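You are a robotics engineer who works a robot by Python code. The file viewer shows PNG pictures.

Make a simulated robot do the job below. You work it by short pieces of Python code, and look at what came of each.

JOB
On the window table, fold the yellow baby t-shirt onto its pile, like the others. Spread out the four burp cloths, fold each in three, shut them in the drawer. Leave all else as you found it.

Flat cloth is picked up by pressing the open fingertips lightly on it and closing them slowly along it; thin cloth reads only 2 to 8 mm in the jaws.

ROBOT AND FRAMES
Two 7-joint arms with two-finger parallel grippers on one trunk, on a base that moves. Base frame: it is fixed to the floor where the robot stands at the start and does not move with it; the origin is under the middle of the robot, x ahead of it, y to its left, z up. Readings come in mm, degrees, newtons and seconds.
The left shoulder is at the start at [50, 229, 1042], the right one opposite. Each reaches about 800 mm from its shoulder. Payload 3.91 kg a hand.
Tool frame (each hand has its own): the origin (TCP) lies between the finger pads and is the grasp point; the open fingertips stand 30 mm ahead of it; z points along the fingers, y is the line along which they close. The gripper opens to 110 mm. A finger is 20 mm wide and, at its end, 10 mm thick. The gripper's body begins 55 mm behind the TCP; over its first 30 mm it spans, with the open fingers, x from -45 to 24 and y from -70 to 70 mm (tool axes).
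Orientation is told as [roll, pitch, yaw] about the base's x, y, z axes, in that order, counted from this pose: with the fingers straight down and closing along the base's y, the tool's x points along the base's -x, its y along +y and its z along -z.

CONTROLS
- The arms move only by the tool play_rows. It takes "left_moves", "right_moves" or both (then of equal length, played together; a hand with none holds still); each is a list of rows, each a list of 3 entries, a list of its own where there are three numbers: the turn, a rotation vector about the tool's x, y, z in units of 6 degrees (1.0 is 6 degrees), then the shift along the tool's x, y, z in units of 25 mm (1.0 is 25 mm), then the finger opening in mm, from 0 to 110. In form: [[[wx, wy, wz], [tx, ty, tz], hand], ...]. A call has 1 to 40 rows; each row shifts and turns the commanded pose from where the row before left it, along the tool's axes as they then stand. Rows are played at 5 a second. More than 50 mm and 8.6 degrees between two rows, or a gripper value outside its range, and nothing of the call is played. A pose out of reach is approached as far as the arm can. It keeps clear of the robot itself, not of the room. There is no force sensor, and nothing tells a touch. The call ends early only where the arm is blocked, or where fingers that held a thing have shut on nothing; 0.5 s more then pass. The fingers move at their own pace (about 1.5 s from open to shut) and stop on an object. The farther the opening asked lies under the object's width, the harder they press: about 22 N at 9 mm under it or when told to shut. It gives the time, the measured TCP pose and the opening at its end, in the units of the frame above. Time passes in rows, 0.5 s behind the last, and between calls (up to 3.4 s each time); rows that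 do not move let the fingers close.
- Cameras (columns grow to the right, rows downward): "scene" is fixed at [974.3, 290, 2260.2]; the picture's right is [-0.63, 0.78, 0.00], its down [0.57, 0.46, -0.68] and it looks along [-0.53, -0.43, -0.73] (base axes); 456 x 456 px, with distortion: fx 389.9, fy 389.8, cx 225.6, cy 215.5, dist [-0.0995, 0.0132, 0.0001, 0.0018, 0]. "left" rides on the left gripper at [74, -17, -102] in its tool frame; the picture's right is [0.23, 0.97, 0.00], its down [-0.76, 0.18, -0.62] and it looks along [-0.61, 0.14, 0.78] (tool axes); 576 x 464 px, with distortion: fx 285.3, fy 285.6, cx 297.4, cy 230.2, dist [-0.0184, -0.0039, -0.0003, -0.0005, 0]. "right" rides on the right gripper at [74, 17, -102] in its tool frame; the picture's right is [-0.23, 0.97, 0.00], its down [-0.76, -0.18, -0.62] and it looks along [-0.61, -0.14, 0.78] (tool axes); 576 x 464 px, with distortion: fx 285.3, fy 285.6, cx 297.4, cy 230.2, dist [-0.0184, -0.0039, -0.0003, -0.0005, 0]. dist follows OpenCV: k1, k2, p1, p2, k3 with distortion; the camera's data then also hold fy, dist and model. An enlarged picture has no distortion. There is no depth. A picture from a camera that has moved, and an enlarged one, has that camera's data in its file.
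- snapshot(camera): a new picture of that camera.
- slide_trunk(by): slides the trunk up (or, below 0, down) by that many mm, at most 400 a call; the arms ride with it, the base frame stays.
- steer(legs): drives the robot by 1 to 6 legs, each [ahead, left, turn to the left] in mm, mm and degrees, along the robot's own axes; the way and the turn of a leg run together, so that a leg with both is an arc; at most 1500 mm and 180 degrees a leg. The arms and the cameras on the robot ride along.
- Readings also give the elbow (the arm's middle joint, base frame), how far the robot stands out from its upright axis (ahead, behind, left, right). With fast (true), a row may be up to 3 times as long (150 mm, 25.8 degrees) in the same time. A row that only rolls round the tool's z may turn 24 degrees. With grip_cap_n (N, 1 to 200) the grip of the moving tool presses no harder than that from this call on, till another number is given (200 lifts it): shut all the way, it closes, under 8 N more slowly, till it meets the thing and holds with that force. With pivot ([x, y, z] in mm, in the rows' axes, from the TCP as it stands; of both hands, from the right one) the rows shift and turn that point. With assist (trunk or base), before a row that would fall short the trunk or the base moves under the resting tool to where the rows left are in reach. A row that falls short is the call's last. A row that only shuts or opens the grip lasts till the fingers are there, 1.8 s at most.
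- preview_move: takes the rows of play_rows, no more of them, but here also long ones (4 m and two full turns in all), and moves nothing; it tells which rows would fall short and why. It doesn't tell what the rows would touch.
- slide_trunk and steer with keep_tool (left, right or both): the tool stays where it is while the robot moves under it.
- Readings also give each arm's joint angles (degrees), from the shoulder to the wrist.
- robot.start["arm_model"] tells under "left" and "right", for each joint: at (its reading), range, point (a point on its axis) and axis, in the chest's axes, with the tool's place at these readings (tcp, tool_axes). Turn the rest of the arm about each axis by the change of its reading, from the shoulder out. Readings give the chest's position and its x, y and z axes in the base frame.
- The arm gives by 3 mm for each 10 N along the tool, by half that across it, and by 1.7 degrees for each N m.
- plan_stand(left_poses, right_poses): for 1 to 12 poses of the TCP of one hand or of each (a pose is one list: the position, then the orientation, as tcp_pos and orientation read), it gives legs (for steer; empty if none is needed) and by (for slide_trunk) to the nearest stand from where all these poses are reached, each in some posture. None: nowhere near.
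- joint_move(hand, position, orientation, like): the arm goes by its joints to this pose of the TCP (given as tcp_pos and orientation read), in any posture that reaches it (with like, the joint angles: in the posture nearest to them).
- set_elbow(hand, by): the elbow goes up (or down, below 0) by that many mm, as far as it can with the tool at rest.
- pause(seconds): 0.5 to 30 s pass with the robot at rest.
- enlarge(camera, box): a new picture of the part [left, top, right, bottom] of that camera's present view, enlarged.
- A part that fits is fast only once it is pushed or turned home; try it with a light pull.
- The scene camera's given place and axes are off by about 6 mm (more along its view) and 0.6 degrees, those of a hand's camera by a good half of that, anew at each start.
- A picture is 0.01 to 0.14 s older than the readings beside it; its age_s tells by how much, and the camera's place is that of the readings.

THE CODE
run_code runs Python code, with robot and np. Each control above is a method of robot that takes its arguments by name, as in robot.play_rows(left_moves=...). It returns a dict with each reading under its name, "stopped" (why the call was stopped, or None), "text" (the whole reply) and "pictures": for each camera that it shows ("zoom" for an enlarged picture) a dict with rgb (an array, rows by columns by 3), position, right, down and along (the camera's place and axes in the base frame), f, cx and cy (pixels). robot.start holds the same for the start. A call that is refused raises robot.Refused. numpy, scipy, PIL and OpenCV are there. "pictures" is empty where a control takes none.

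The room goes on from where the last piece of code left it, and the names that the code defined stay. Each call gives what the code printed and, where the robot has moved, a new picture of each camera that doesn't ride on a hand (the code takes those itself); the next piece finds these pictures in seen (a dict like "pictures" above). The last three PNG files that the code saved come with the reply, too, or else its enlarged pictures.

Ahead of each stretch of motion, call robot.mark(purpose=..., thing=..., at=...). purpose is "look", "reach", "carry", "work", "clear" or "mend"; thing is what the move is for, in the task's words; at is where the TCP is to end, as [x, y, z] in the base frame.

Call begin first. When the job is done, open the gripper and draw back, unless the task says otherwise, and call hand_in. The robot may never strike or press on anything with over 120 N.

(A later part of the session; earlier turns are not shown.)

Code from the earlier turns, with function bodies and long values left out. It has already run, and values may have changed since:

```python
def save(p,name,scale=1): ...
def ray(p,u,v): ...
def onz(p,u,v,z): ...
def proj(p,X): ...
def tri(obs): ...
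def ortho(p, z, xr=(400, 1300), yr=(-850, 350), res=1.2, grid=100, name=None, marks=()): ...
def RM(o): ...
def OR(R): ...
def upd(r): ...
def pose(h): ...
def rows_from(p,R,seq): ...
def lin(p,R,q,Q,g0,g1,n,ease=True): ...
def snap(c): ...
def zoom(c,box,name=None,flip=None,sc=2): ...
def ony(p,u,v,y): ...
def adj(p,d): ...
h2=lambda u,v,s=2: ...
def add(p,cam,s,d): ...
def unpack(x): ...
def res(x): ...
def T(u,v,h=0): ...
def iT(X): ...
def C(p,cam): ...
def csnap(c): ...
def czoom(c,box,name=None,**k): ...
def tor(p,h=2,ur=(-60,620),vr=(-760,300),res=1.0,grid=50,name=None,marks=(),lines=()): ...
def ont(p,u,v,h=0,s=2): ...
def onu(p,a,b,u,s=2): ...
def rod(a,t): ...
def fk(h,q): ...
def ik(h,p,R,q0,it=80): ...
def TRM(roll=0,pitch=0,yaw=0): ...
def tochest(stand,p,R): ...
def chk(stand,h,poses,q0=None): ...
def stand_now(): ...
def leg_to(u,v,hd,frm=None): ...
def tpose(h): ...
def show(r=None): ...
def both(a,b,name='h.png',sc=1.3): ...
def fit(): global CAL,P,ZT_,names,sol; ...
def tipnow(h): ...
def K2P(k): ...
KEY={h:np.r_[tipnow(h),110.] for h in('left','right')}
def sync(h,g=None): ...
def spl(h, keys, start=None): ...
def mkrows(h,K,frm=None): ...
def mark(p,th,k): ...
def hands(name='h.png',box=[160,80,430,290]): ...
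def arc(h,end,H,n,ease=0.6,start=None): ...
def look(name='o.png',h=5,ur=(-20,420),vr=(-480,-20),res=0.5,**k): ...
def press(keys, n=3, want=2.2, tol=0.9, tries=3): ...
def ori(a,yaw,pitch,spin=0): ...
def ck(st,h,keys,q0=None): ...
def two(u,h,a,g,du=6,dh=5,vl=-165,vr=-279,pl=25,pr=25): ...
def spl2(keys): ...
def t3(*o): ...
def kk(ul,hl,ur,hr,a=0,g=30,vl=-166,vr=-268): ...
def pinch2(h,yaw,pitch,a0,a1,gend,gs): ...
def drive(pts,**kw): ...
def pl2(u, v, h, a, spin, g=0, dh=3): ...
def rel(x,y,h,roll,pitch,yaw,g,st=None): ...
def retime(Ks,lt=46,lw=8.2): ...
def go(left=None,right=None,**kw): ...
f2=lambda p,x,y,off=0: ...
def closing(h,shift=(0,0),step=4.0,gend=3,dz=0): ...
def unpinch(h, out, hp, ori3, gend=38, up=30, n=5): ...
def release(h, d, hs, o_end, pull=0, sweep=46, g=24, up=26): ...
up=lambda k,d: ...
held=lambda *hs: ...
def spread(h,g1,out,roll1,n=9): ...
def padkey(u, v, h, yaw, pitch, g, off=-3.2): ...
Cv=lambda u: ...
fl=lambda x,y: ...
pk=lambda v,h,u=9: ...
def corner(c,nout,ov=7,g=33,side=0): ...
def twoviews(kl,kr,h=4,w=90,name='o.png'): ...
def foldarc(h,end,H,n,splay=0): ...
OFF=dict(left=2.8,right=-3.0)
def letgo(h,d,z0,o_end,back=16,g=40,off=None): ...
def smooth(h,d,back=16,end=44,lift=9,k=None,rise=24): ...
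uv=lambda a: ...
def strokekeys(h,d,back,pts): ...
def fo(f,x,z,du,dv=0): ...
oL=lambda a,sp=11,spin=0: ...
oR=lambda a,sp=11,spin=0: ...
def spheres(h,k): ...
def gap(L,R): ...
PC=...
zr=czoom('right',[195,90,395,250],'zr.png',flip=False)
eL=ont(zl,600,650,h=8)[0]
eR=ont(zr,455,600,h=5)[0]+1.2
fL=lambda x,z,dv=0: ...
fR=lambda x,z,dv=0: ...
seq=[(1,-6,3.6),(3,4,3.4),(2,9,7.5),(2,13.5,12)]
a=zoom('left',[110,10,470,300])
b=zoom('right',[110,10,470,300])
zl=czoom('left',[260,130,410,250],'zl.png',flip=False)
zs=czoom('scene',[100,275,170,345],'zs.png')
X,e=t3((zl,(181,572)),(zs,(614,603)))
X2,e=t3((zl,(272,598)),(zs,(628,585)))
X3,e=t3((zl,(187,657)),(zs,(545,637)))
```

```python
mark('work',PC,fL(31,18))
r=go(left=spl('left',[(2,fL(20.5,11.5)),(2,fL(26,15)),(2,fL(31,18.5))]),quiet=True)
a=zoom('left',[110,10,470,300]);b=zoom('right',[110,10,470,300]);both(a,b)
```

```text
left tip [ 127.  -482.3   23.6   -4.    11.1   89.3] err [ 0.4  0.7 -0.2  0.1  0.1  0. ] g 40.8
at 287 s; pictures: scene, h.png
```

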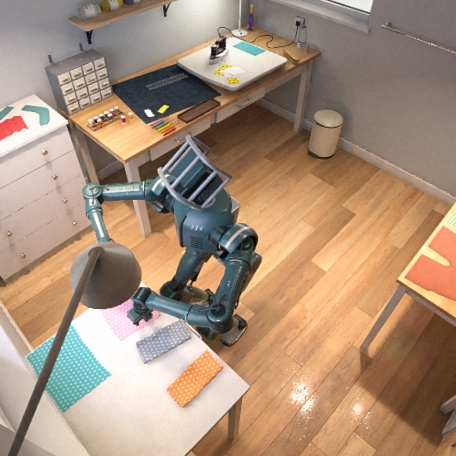

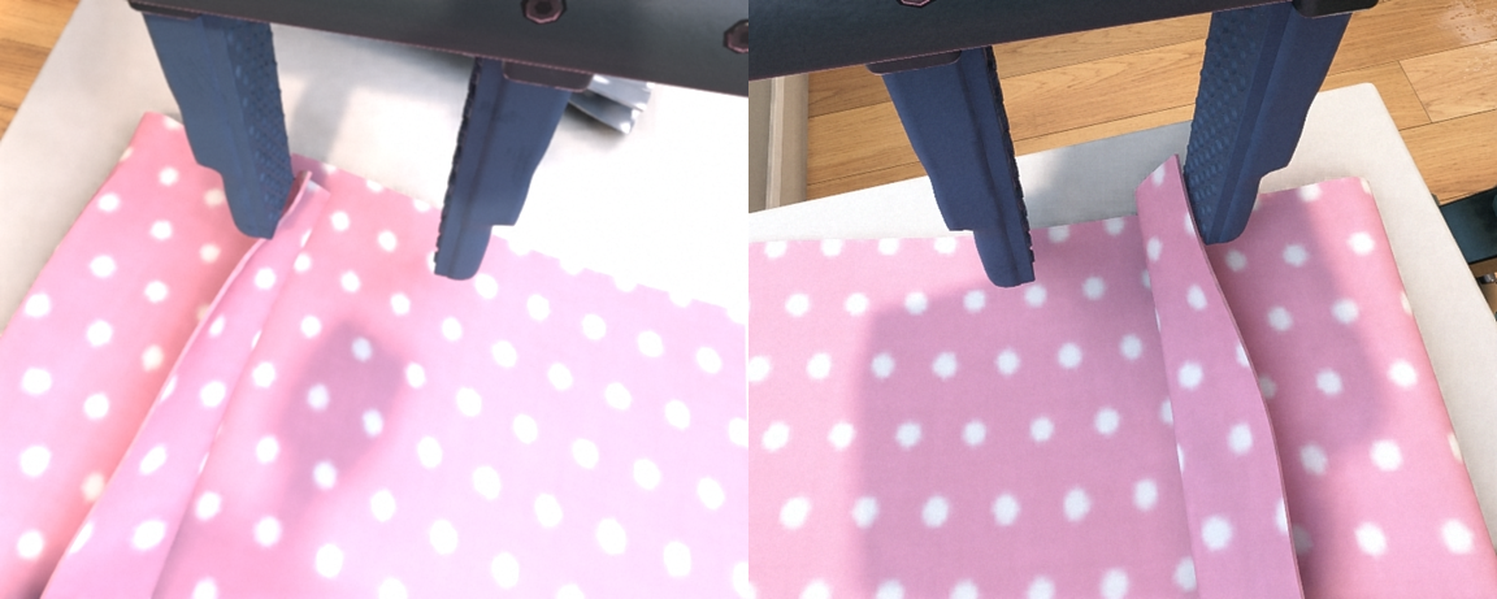

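```python
L=spl('left',[(2,fL(41,16)),(2,fL(49,9,1)),(2,fL(55,3,3)),(1,fL(55,0.8,4))])
R=spl('right',[(2,fR(23,11)),(2,fR(31,6,1)),(2,fR(36,2.8,3)),(1,fR(36,0.8,4))])
mark('work',PC,L[-1])
r=go(left=L,right=R,quiet=True)
a=zoom('left',[110,0,470,290]);b=zoom('right',[110,0,470,290]);both(a,b,'h0.png')
k=KEY['left'].copy();k[0]-=21
mark('mend',PC,k)
r=go(left=spl('left',[(4,k)]),quiet=True)
a=zoom('left',[110,0,470,290]);b=zoom('right',[110,0,470,290]);both(a,b)
zs=look('o1.png',h=3,ur=(-40,300),vr=(-730,-400),res=0.5)
```

```text
left tip [ 151.1 -479.3    7.7   -4.    11.3   89.3] err [ 0.6 -0.3  1.6  0.1  0.3  0. ] g 40.8
right tip [ 119.8 -666.2    1.9    3.9   10.9  -89.3] err [ 0.1  0.8  0.1 -0.2 -0.1 -0.1] g 40.6
left tip [ 130.4 -478.7    7.5   -4.1   11.2   89.3] err [ 0.9  0.3  1.4 -0.   0.2  0. ] g 40.6
at 290 s; pictures: scene, h0.png, h.png, o1.png
```

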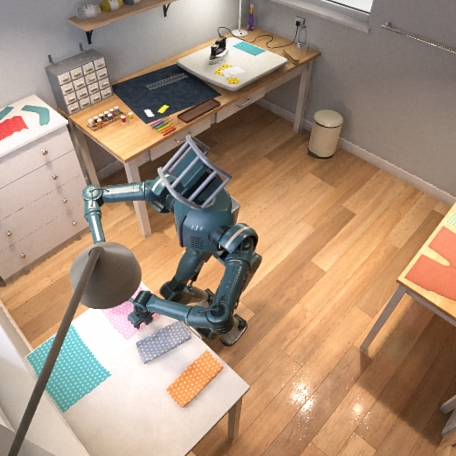

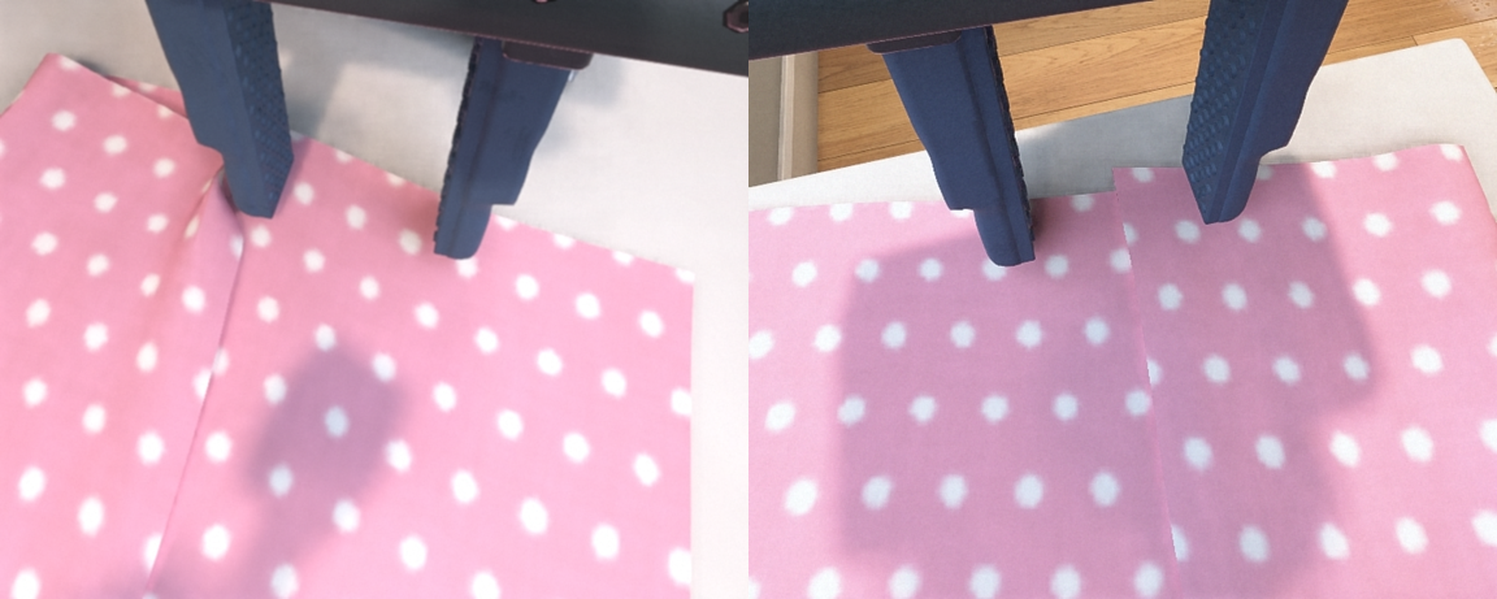

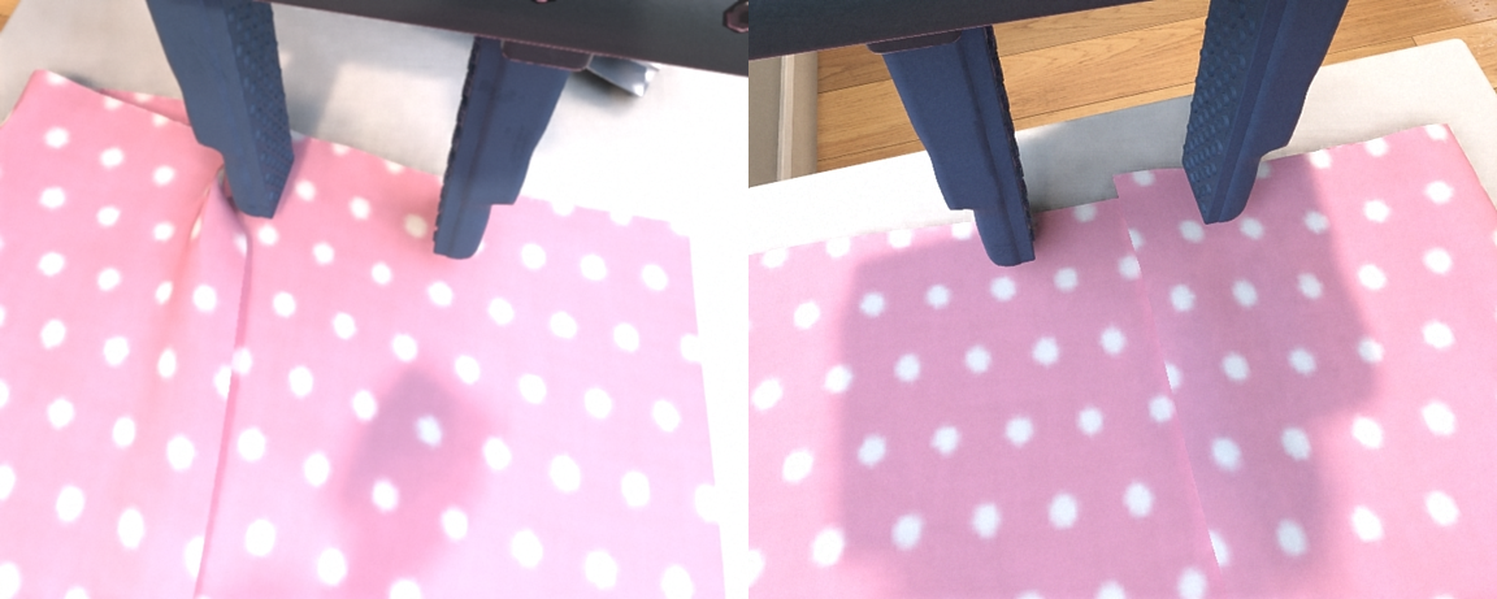

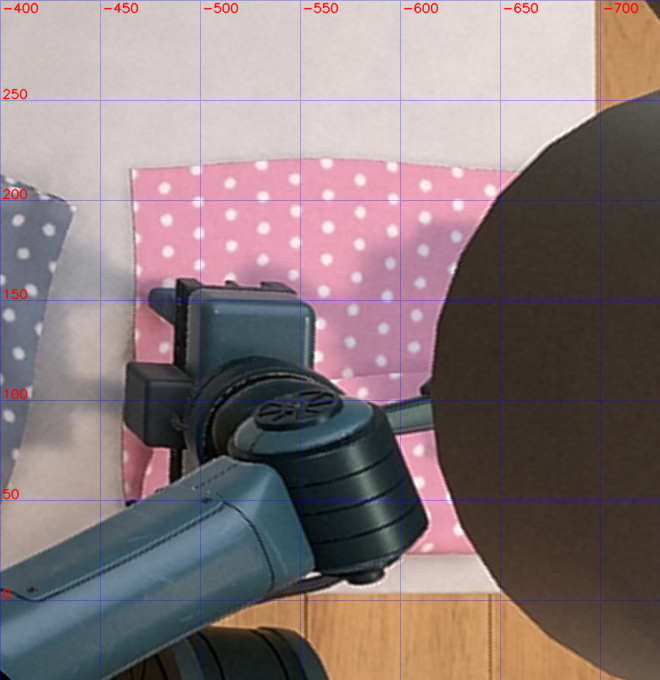

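```python
kl=[190,-481,48,*oL(0),36];kr=[190,-662,44,*oR(0),36]
mark('reach',PC,kl)
L=spl('left',[(2,[132,-479,24,*oL(-3),40]),(4,kl)]);R=spl('right',[(2,[122,-666,20,*oR(-3),40]),(4,kr)])
r=go(left=L,right=R,quiet=True)
zl=czoom('left',[380,90,576,300],'zl.png',flip=False)
zs=czoom('scene',[110,285,170,345],'zs.png')
im=tor(zs,4,ur=(0,240),vr=(-660,-430),res=0.35,grid=20,name='o1.png')
```

```text
left tip [ 189.7 -480.1   48.2    0.1   11.1   90. ] err [-0.3  0.9  0.2  0.1  0.1 -0. ] g 34.8
right tip [ 190.  -661.3   44.9    0.    10.9  -90. ] err [ 0.   0.7  0.9  0.  -0.1 -0. ] g 37.7
at 292 s; pictures: scene, zl.png, zs.png, o1.png
```

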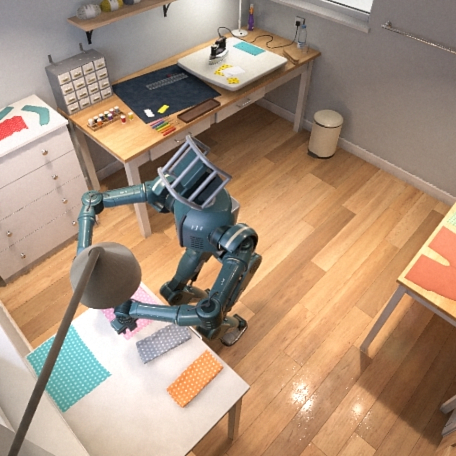

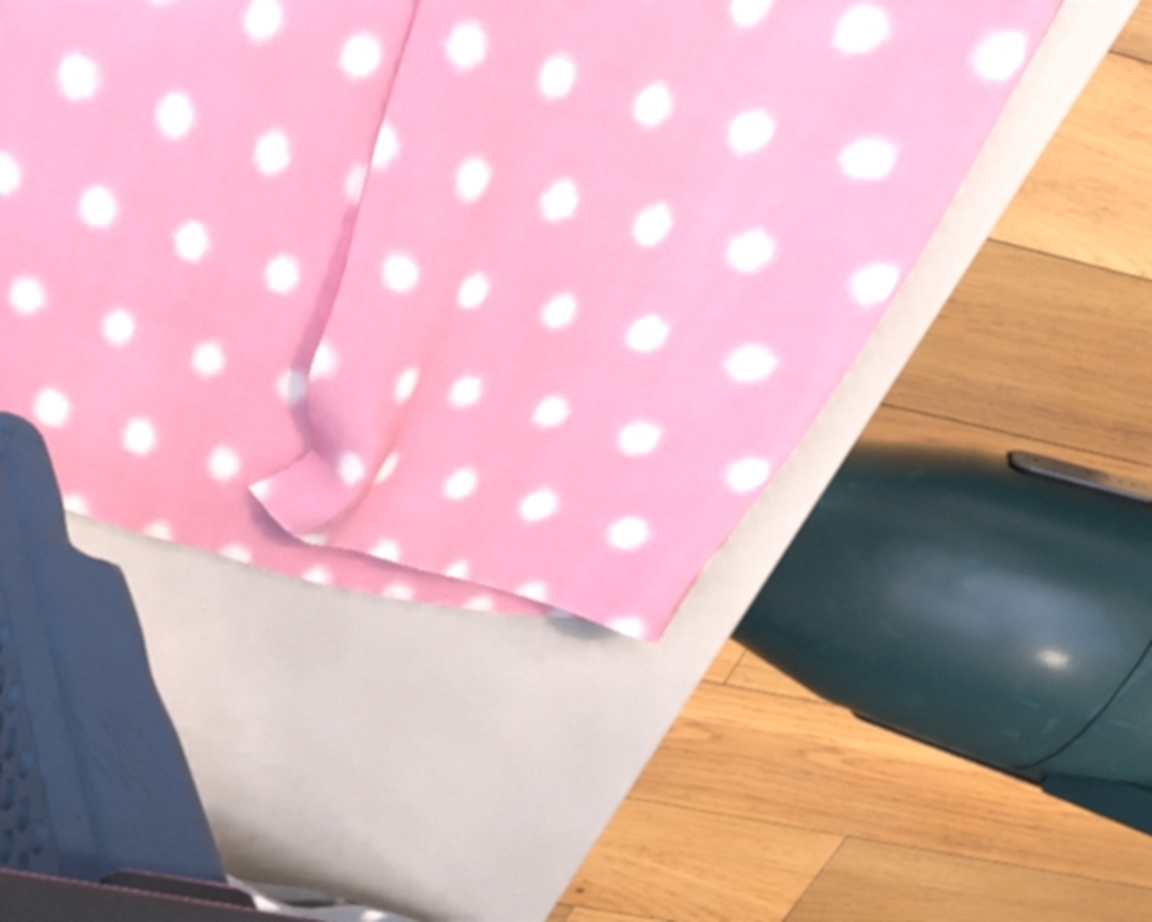

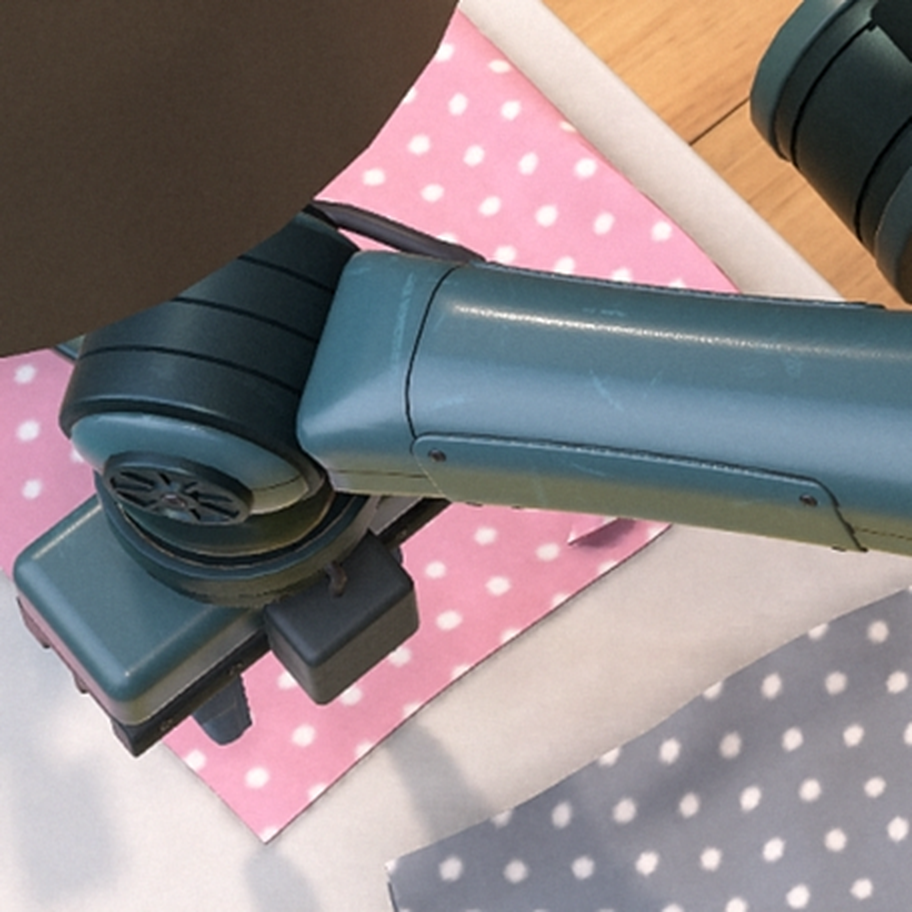

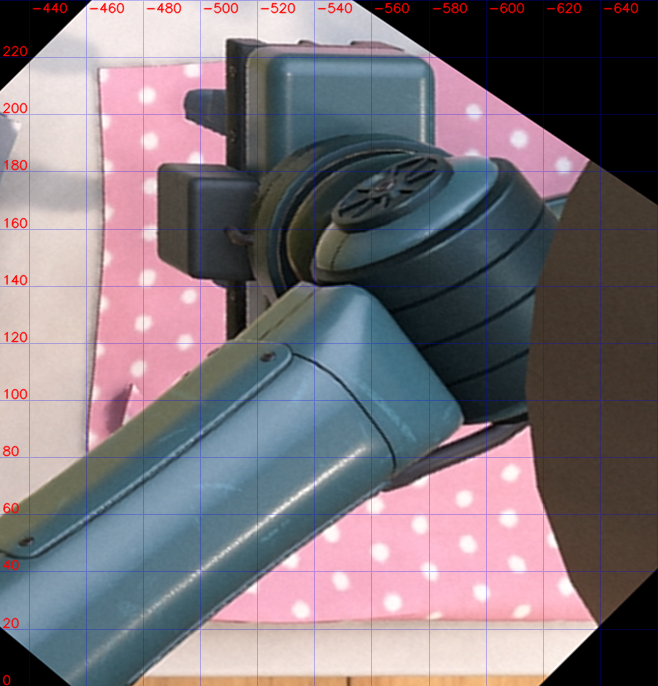

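```python
kl=[198,-479,2.3,*oL(0),36];kr=[192,-659,-1.8,*oR(0),36]
twoviews(kl,kr,h=1.5,w=60)
```

```text
at 292 s; pictures: o.png
```

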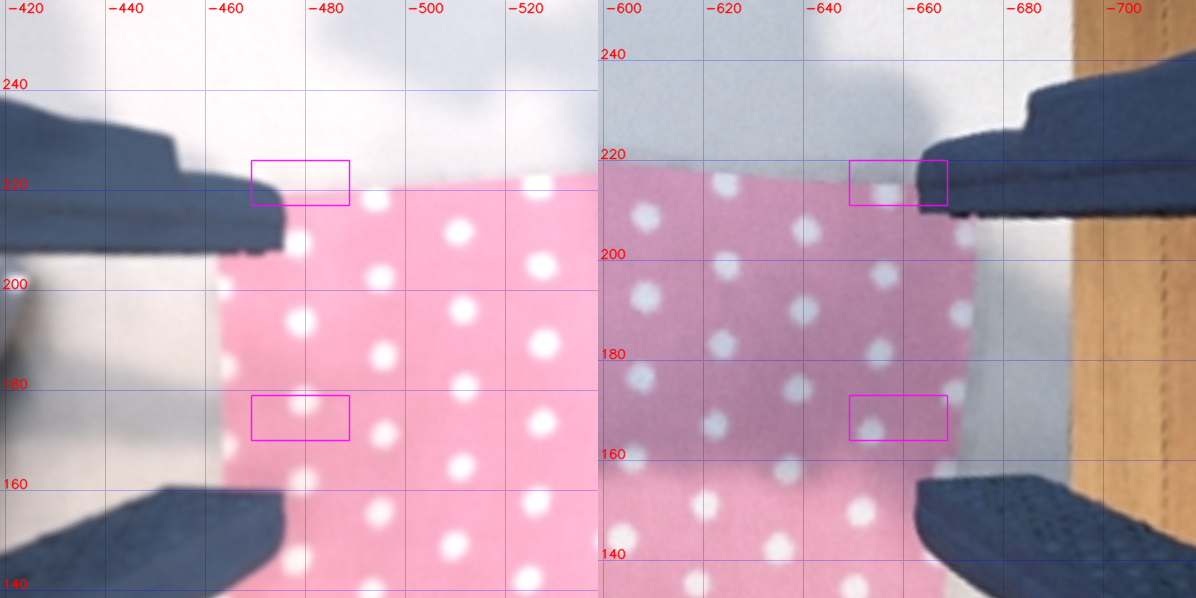

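```python
def letgo(h,d,z0,o_end,back=16,g=40,off=None):
    k=KEY[h].copy();d=np.array(d,float);o0=k[3:6].copy();o1=np.array(o_end,float);off=OFF[h] if off is None else off;K=[]
    for s,so,sh,gg in((0.15,0.25,-0.1,0.36),(0.45,0.52,-0.1,0.6),(0.8,0.78,0.15,0.85),(1,0.97,0.6,1),(1,1,1,1)):
        K.append(np.r_[k[:2]+d*(g/2-back)*s,k[2]+(z0+off-k[2])*sh,o0+(o1-o0)*so,max(14,g*gg)])
    return np.array(K)
kl=[196.5,-480,2.8,*oL(0),36];kr=[193,-660.5,-1.6,*oR(0),36]
r=go(left=spl('left',[(3,up(kl,12))]),right=spl('right',[(3,up(kr,12))]),quiet=True)
r=press(dict(left=kl,right=kr),n=2,want=2.2)
r=go(left=closing('left',shift=(-15,0)),right=closing('right',shift=(-15,0)),quiet=True)
print(held('left','right'))
if held('left','right'):
    el=[71,-480,19,*oL(-30),0];er=[67,-660.5,15,*oR(-30),0]
    mark('work',PC,el)
    r=go(left=arc('left',el,62,12),right=arc('right',er,58,12))
a=zoom('left',[110,10,470,300]);b=zoom('right',[110,10,470,300]);both(a,b)
zs=look('o1.png',h=4,ur=(-40,300),vr=(-730,-400),res=0.5)
```

```text
left tip [ 195.9 -479.3   14.7    0.1   11.    90. ] err [-0.6  0.7 -0.1  0.1  0.  -0. ] g 34.8
right tip [ 192.8 -659.7   10.7    0.    10.9  -90. ] err [-0.2  0.8  0.3  0.  -0.1 -0. ] g 37.7
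left tip [ 196.3 -479.3    6.4   -0.1   11.1   90. ] err [-0.2  0.7  3.6 -0.1  0.1 -0. ] g 34.8
right tip [ 192.6 -659.7    0.2    0.2   11.   -90. ] err [-0.4  0.8  1.8  0.2  0.  -0. ] g 34.8
left tip [ 182.2 -479.5    6.1   -0.2   11.1   90. ] err [ 0.7  0.5  3.3 -0.2  0.1 -0. ] g 2.4
right tip [ 177.4 -659.8    0.1    0.2   11.1  -90. ] err [-0.6  0.7  1.7  0.2  0.1 -0. ] g 2.4
True
left 12 rows, max step 20.4 3.2
right 12 rows, max step 20.5 3.2
left tip [  69.5 -479.5   19.1  -30.6    9.7   84.6] err [-1.5  0.5  0.1 -0.1  0.2  0.1] g 2.4
right tip [  66.8 -659.7   15.7   30.3    9.6  -84.5] err [-0.2  0.8  0.7 -0.2  0.1 -0.1] g 2.4
at 300 s; pictures: scene, h.png, o1.png
```

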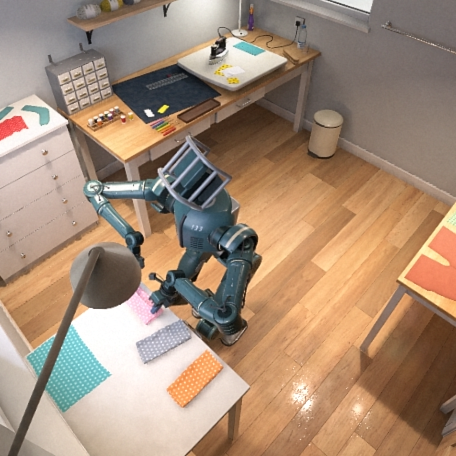

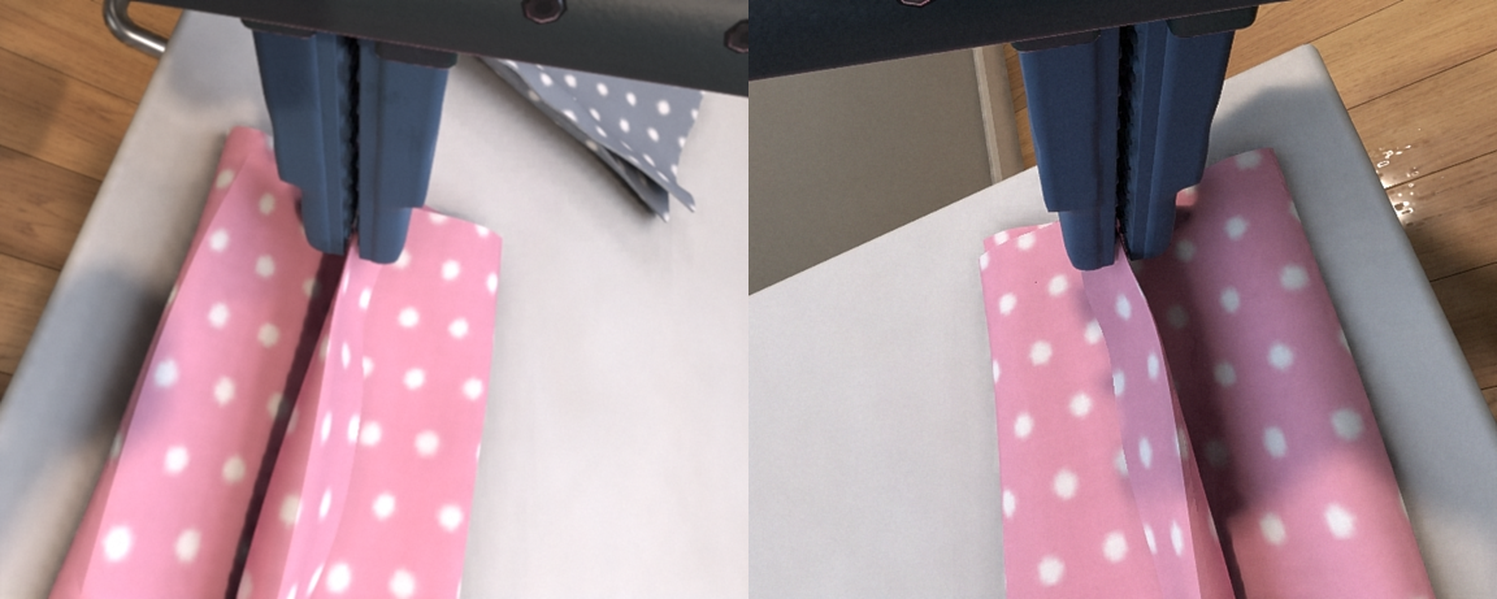

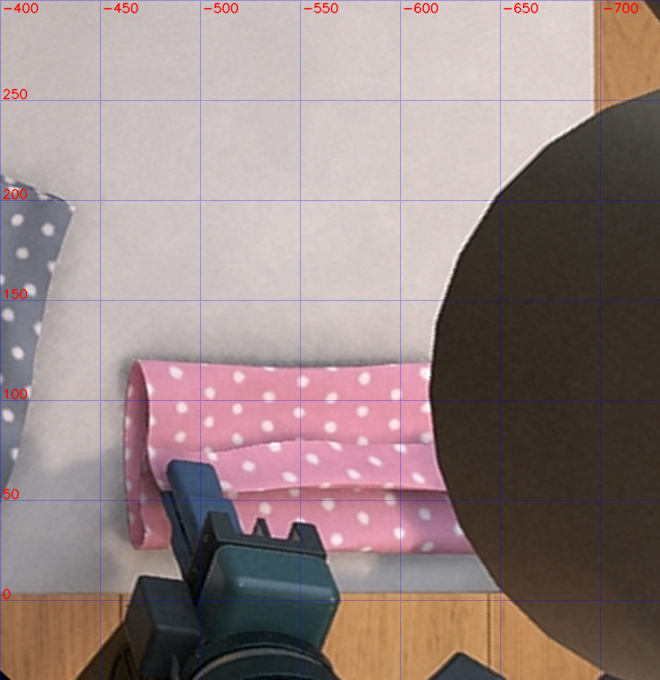

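```python
d=np.array([-1.,0])
mark('clear',PC,KEY['left'])
r=go(left=letgo('left',d,7,oL(4),back=18,off=3.8+1.8),right=letgo('right',d,7,oR(4),back=18,off=-1+1.8),quiet=True)
zl=czoom('left',[200,90,400,250],'zl.png',flip=False)
zr=czoom('right',[195,90,395,250],'zr.png',flip=False)
zs=look('o1.png',h=4,ur=(-20,160),vr=(-680,-430),res=0.3,grid=20)
```

```text
left tip [  68.2 -479.2   12.4    3.9   11.    90.9] err [-0.8  0.8 -0.2 -0.2  0.   0.1] g 39.8
right tip [  64.9 -659.7    8.2   -4.3   10.9  -90.8] err [-0.1  0.8  0.4 -0.2 -0.1 -0.1] g 40.3
at 302 s; pictures: scene, zl.png, zr.png, o1.png
```

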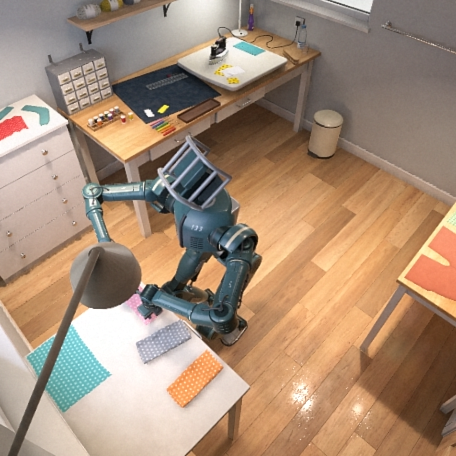

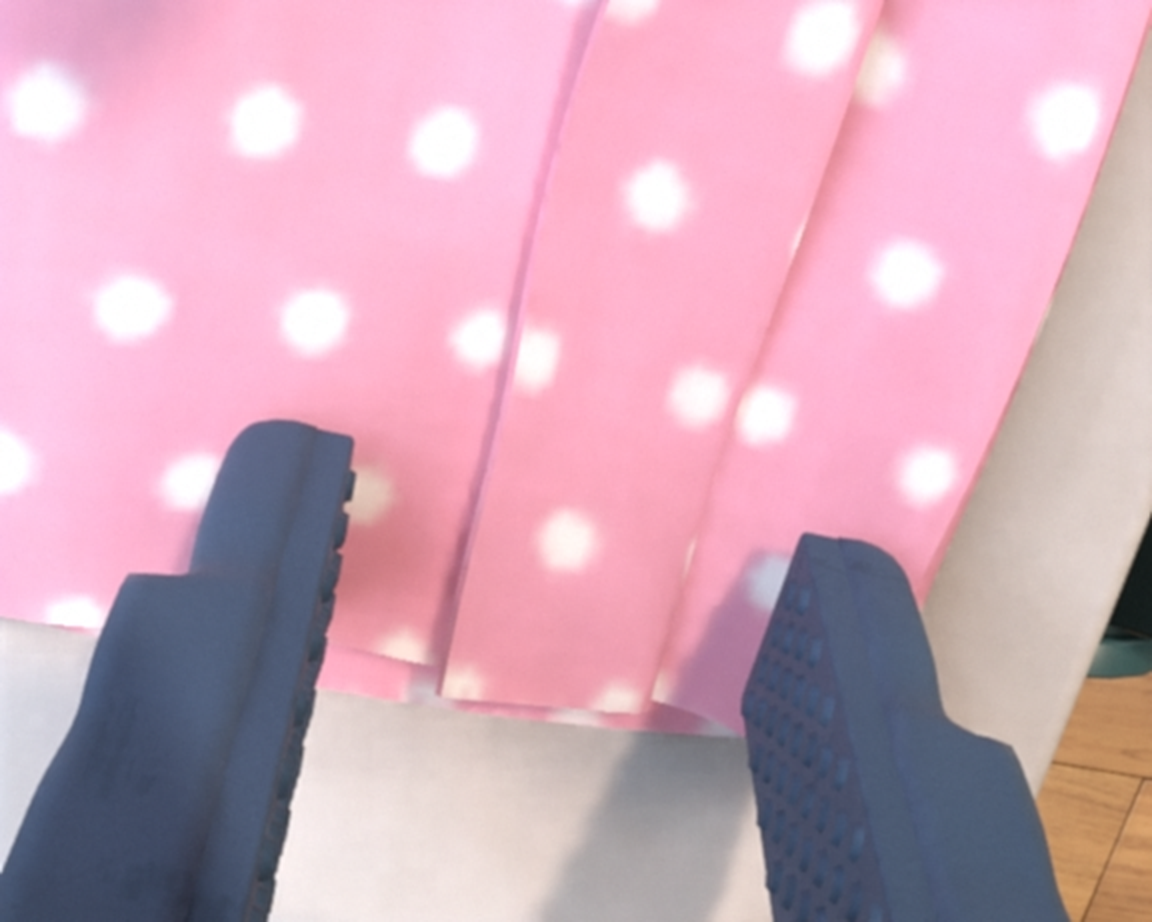

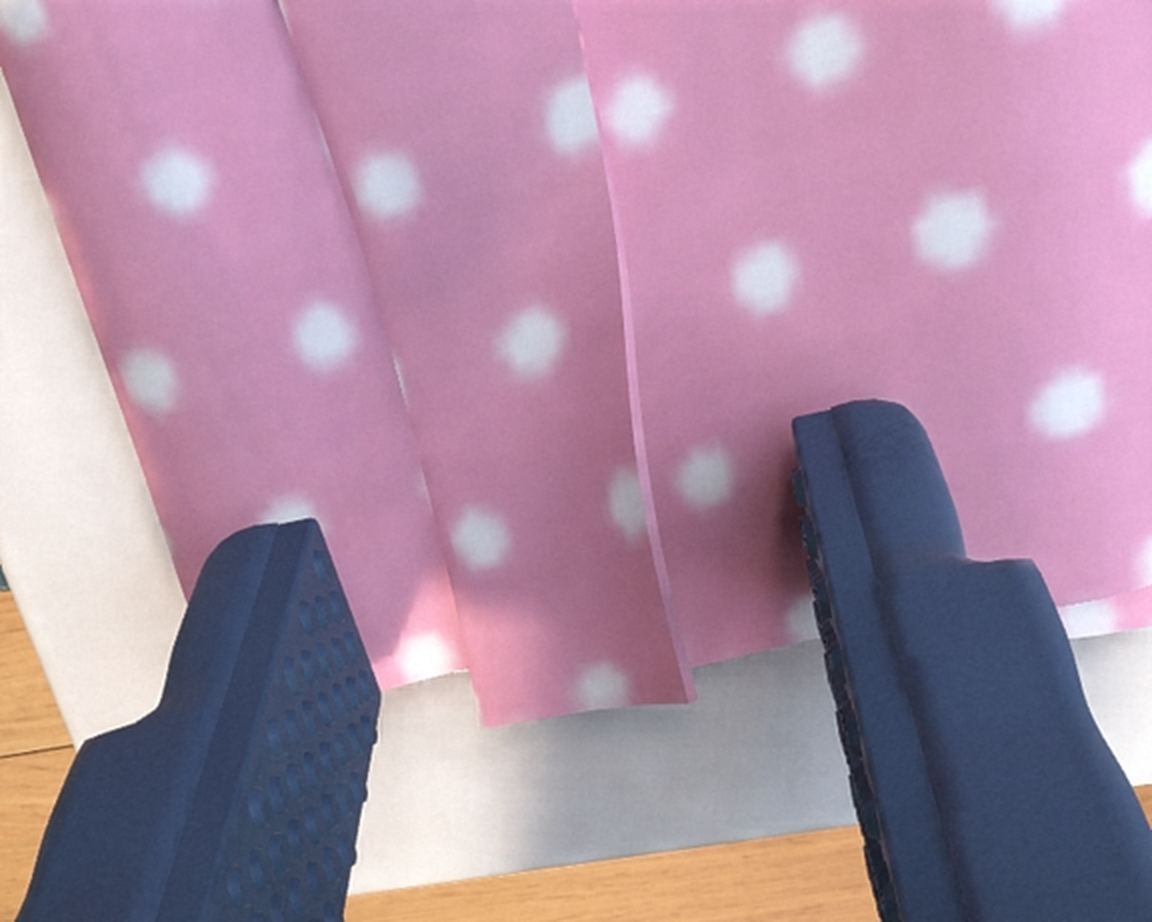

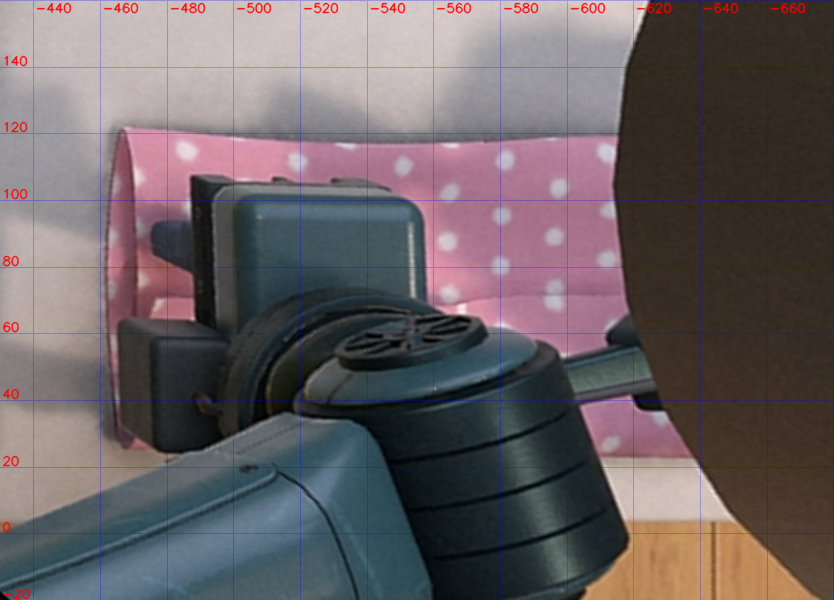

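```python
print([ont(zl,*p,h=18).round(1) for p in[(442,693),(470,540),(510,340)]],[ont(zl,*p,h=9).round(1) for p in[(655,700),(700,520)]])
print([ont(zr,*p,h=15).round(1) for p in[(692,700),(655,540),(630,340)]],[ont(zr,*p,h=6).round(1) for p in[(483,725),(440,540)]])
eL=ont(zl,460,600,h=18)[0];eR=ont(zr,670,600,h=15)[0]+1.2;print(eL,eR)
fL=lambda x,z,dv=0:[eL-x-20,-480+dv,z+3.8+1.8,*oL(4),40]
fR=lambda x,z,dv=0:[eR-x-20,-660.5-dv,z-1+1.8,*oR(4),40]
seq=[(2,-3,8),(2,3,9),(2,8,12),(2,13,15)]
mark('work',PC,fL(13,12))
r=go(**spl2([(n,(fL(x,z),fR(x,z))) for n,x,z in seq]),quiet=True)
a=zoom('left',[110,10,470,300]);b=zoom('right',[110,10,470,300]);both(a,b)
```

```text
[array([  78.1, -468.4,   18. ]), array([  78.4, -483.4,   18. ]), array([  78.6, -501.3,   18. ])] [array([  55.6, -467.4,    9. ]), array([  56. , -486.5,    9. ])]
[array([  71.7, -673.2,   15. ]), array([  71.4, -657.7,   15. ]), array([  72.8, -640.5,   15. ])] [array([  49.4, -676.5,    6. ]), array([  50.2, -657.1,    6. ])]
78.20654220128897 72.83966033628188
left tip [  44.7 -479.2   20.9    3.9   11.    90.9] err [-0.5  0.8  0.3 -0.2  0.   0.1] g 39.8
right tip [  40.3 -659.8   15.9   -4.2   10.8  -90.8] err [ 0.4  0.7  0.1 -0.1 -0.2 -0.1] g 40.3
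at 304 s; pictures: scene, h.png
```

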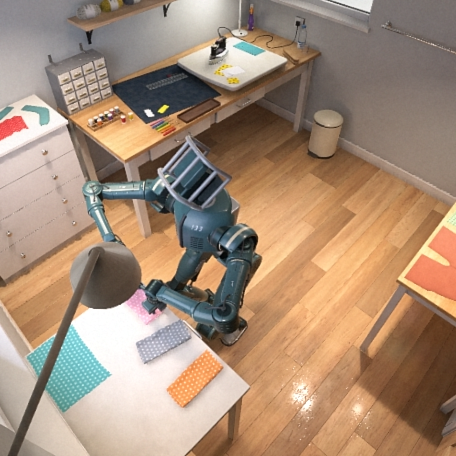

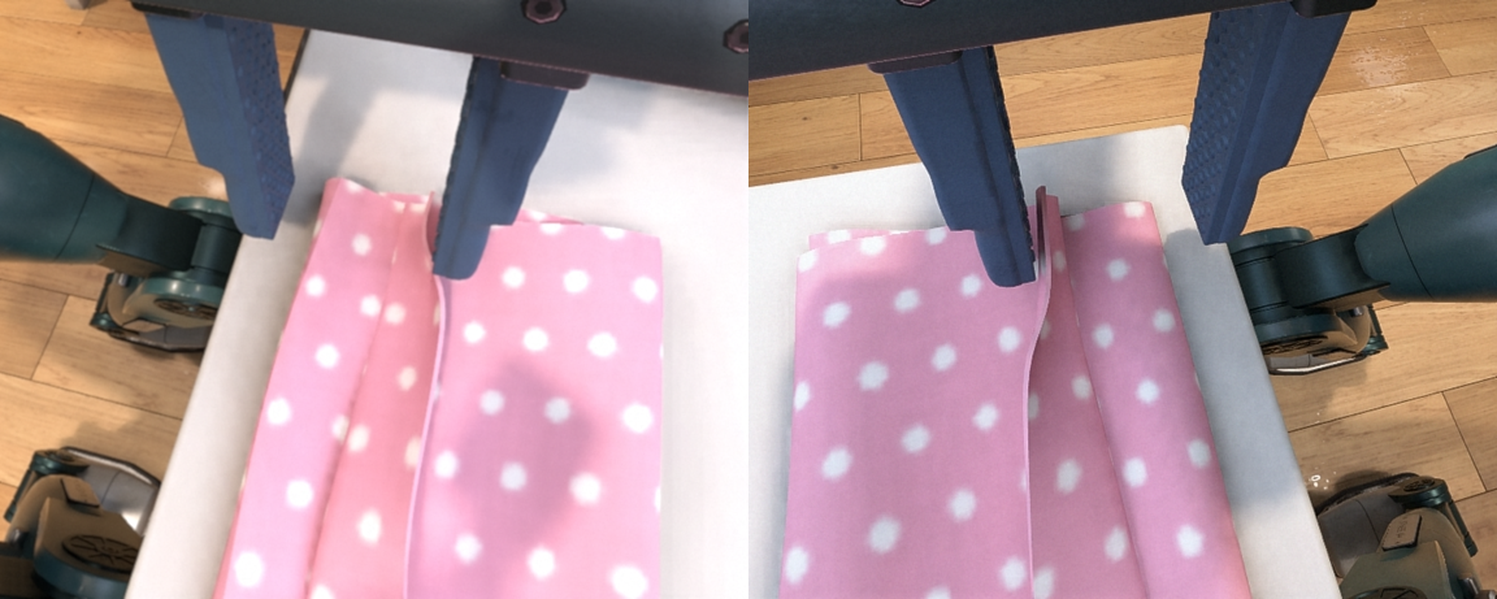

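```python
seq=[(2,24,15,0),(2,32,11,1),(2,37,6,2.5),(1,38,3.5,3.5)]
mark('work',PC,fL(38,4))
r=go(**spl2([(n,(fL(x,z,d),fR(x,z,d))) for n,x,z,d in seq]),quiet=True)
a=zoom('left',[110,0,470,290]);b=zoom('right',[110,0,470,290]);both(a,b,'h0.png')
st=np.array([-285,-495,0,1043])
ck(st,'left',[[370,-428,5,0,-22,0,36],[165,-473,3,0,-14,0,36],[157,-466,3,0,-14,-5,36],[157,-438,30,0,-14,0,0],[157,-548,14,32,-14,5,0],[157,-668,3,0,-14,-5,36],[157,-535,14,-32,-14,0,0]])
ck(st,'right',[[365,-622,3,0,-20,0,36],[160,-667,3,0,-10,0,36],[335,-470,3,0,-22,0,36],[335,-440,30,0,-22,0,0],[335,-548,14,32,-22,0,0],[335,-672,3,0,-22,0,36],[335,-535,14,-32,-22,0,0]])
for ro in(0,32,-32): print(gap([[152,-550,3,ro,-14,0,36]],[[335,-550,3,ro,-22,0,36]]),gap([[152,-550,3,ro,-10,0,36]],[[335,-550,3,ro,-18,0,36]]))
```

```text
left tip [  20.2 -475.6    9.2    3.9   11.    90.9] err [-0.   0.9  0.1 -0.2  0.   0.1] g 40.1
right tip [  14.9 -664.     4.7   -4.2   10.9  -90.8] err [ 0.  -0.   0.4 -0.1 -0.1 -0.1] g 40.3
   left [ 370. -428.    5.    0.  -22.    0.] err 0 [  93   11 -108   59  -96   63 -127] wrist [572.  67. -53.] elb [358. 268.  12.]
   left [ 165. -473.    3.    0.  -14.    0.] err 0 [ 100   18 -109  104  -99   71  -91] wrist [397.  22. -45.] elb [348. 304.  46.]
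   left [ 157. -466.    3.    0.  -14.   -5.] err 0 [ 100   20 -110  107 -100   70  -95] wrist [389.  34. -45.] elb [344. 316.  48.]
   left [ 157. -438.   30.    0.  -14.    0.] err 0 [ 104   25 -109  111  -97   73  -93] wrist [389.  57. -18.] elb [333. 341.  63.]
   left [ 157. -548.   14.   32.  -14.    5.] err 0 [  98  -21 -115   63  -85  101  -91] wrist [ 407. -173.  -67.] elb [331. 101.  32.]
   left [ 157. -668.    3.    0.  -14.   -5.] err 0 [  96  -17 -105   69  -93   74  -97] wrist [ 389. -168.  -45.] elb [340. 120.  23.]
   left [ 157. -535.   14.  -32.  -14.    0.] err 0 [  91   29 -104  110 -104   44  -98] wrist [397.  77. -67.] elb [331. 362.   1.]
   right [ 365. -622.    3.    0.  -20.    0.] err 0 [  93   20 -106   65  -96   64 -131] wrist [ 575. -127.  -52.] elb [ 348. -315.   10.]
   right [ 160. -667.    3.    0.  -10.    0.] err 0 [ 100   45 -111  115  -98   71 -109] wrist [ 407. -172.  -42.] elb [ 281. -434.   35.]
   right [ 335. -470.    3.    0.  -22.    0.] err 0 [  92    0 -106   58 -100   67 -117] wrist [537.  25. -55.] elb [ 360. -210.    5.]
   right [ 335. -440.   30.    0.  -22.    0.] err 0 [  94   -5 -104   53  -98   70 -119] wrist [537.  55. -28.] elb [ 357. -182.   15.]
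   right [ 335. -548.   14.   32.  -22.    0.] err 0 [  82   30  -91   75  -83   46 -146] wrist [ 550. -170.  -75.] elb [ 326. -367.  -38.]
   right [ 335. -672.    3.    0.  -22.    0.] err 0 [  94   32 -106   80 -102   62 -127] wrist [ 538. -177.  -55.] elb [ 323. -377.   12.]
   right [ 335. -535.   14.  -32.  -22.    0.] err 0 [  90  -15 -115   37 -106   90 -119] wrist [550.  76. -75.] elb [ 345. -133.   -6.]
[12] [10]
[9] [8]
[11] [10]
at 305 s; pictures: scene, h0.png
```

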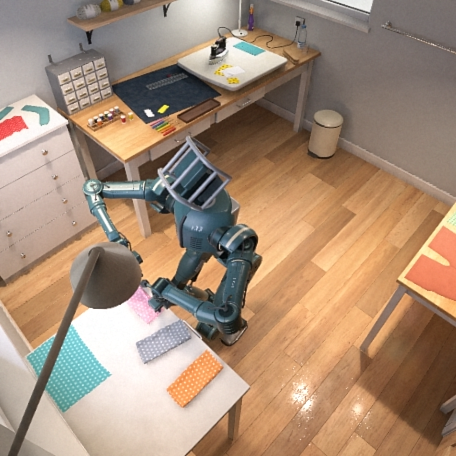

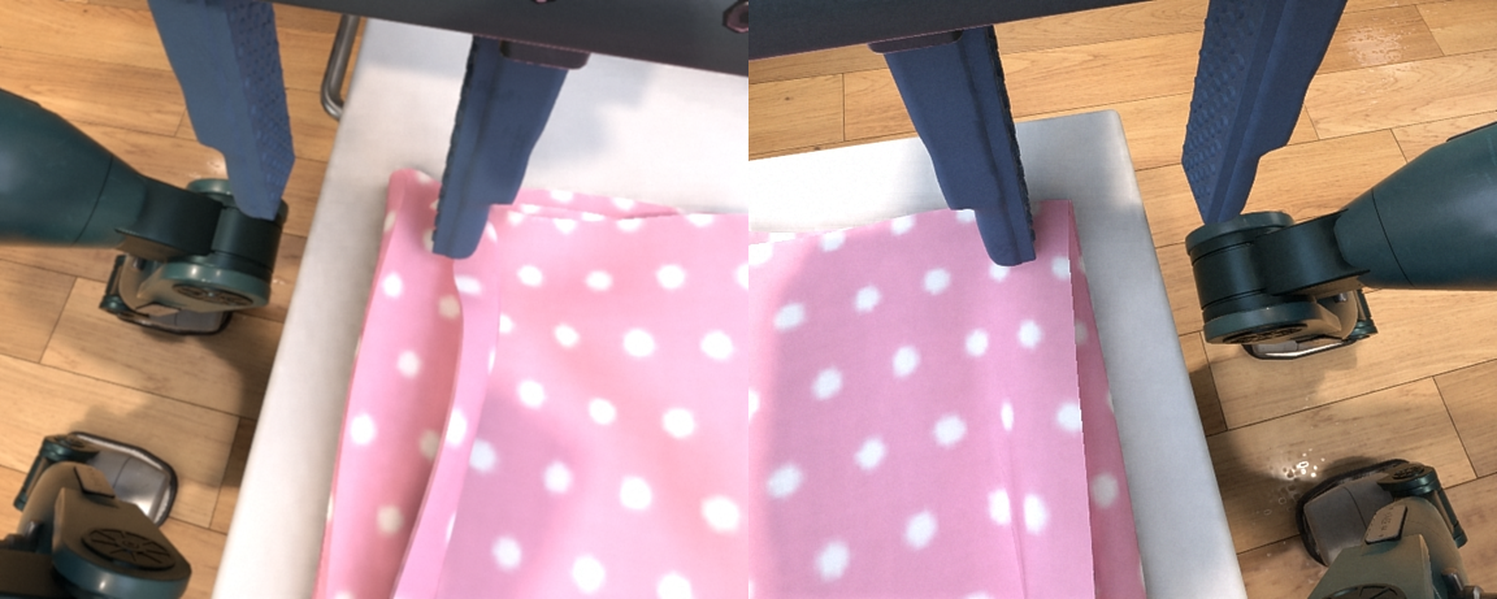

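```python
zl=czoom('left',[200,60,400,220],'zl.png',flip=True)
zs=czoom('scene',[130,285,176,331],'zs.png')
im=tor(zs,6,ur=(0,140),vr=(-640,-440),res=0.25,grid=20,name='o1.png')
```

```text
at 305 s; pictures: zl.png, zs.png, o1.png
```

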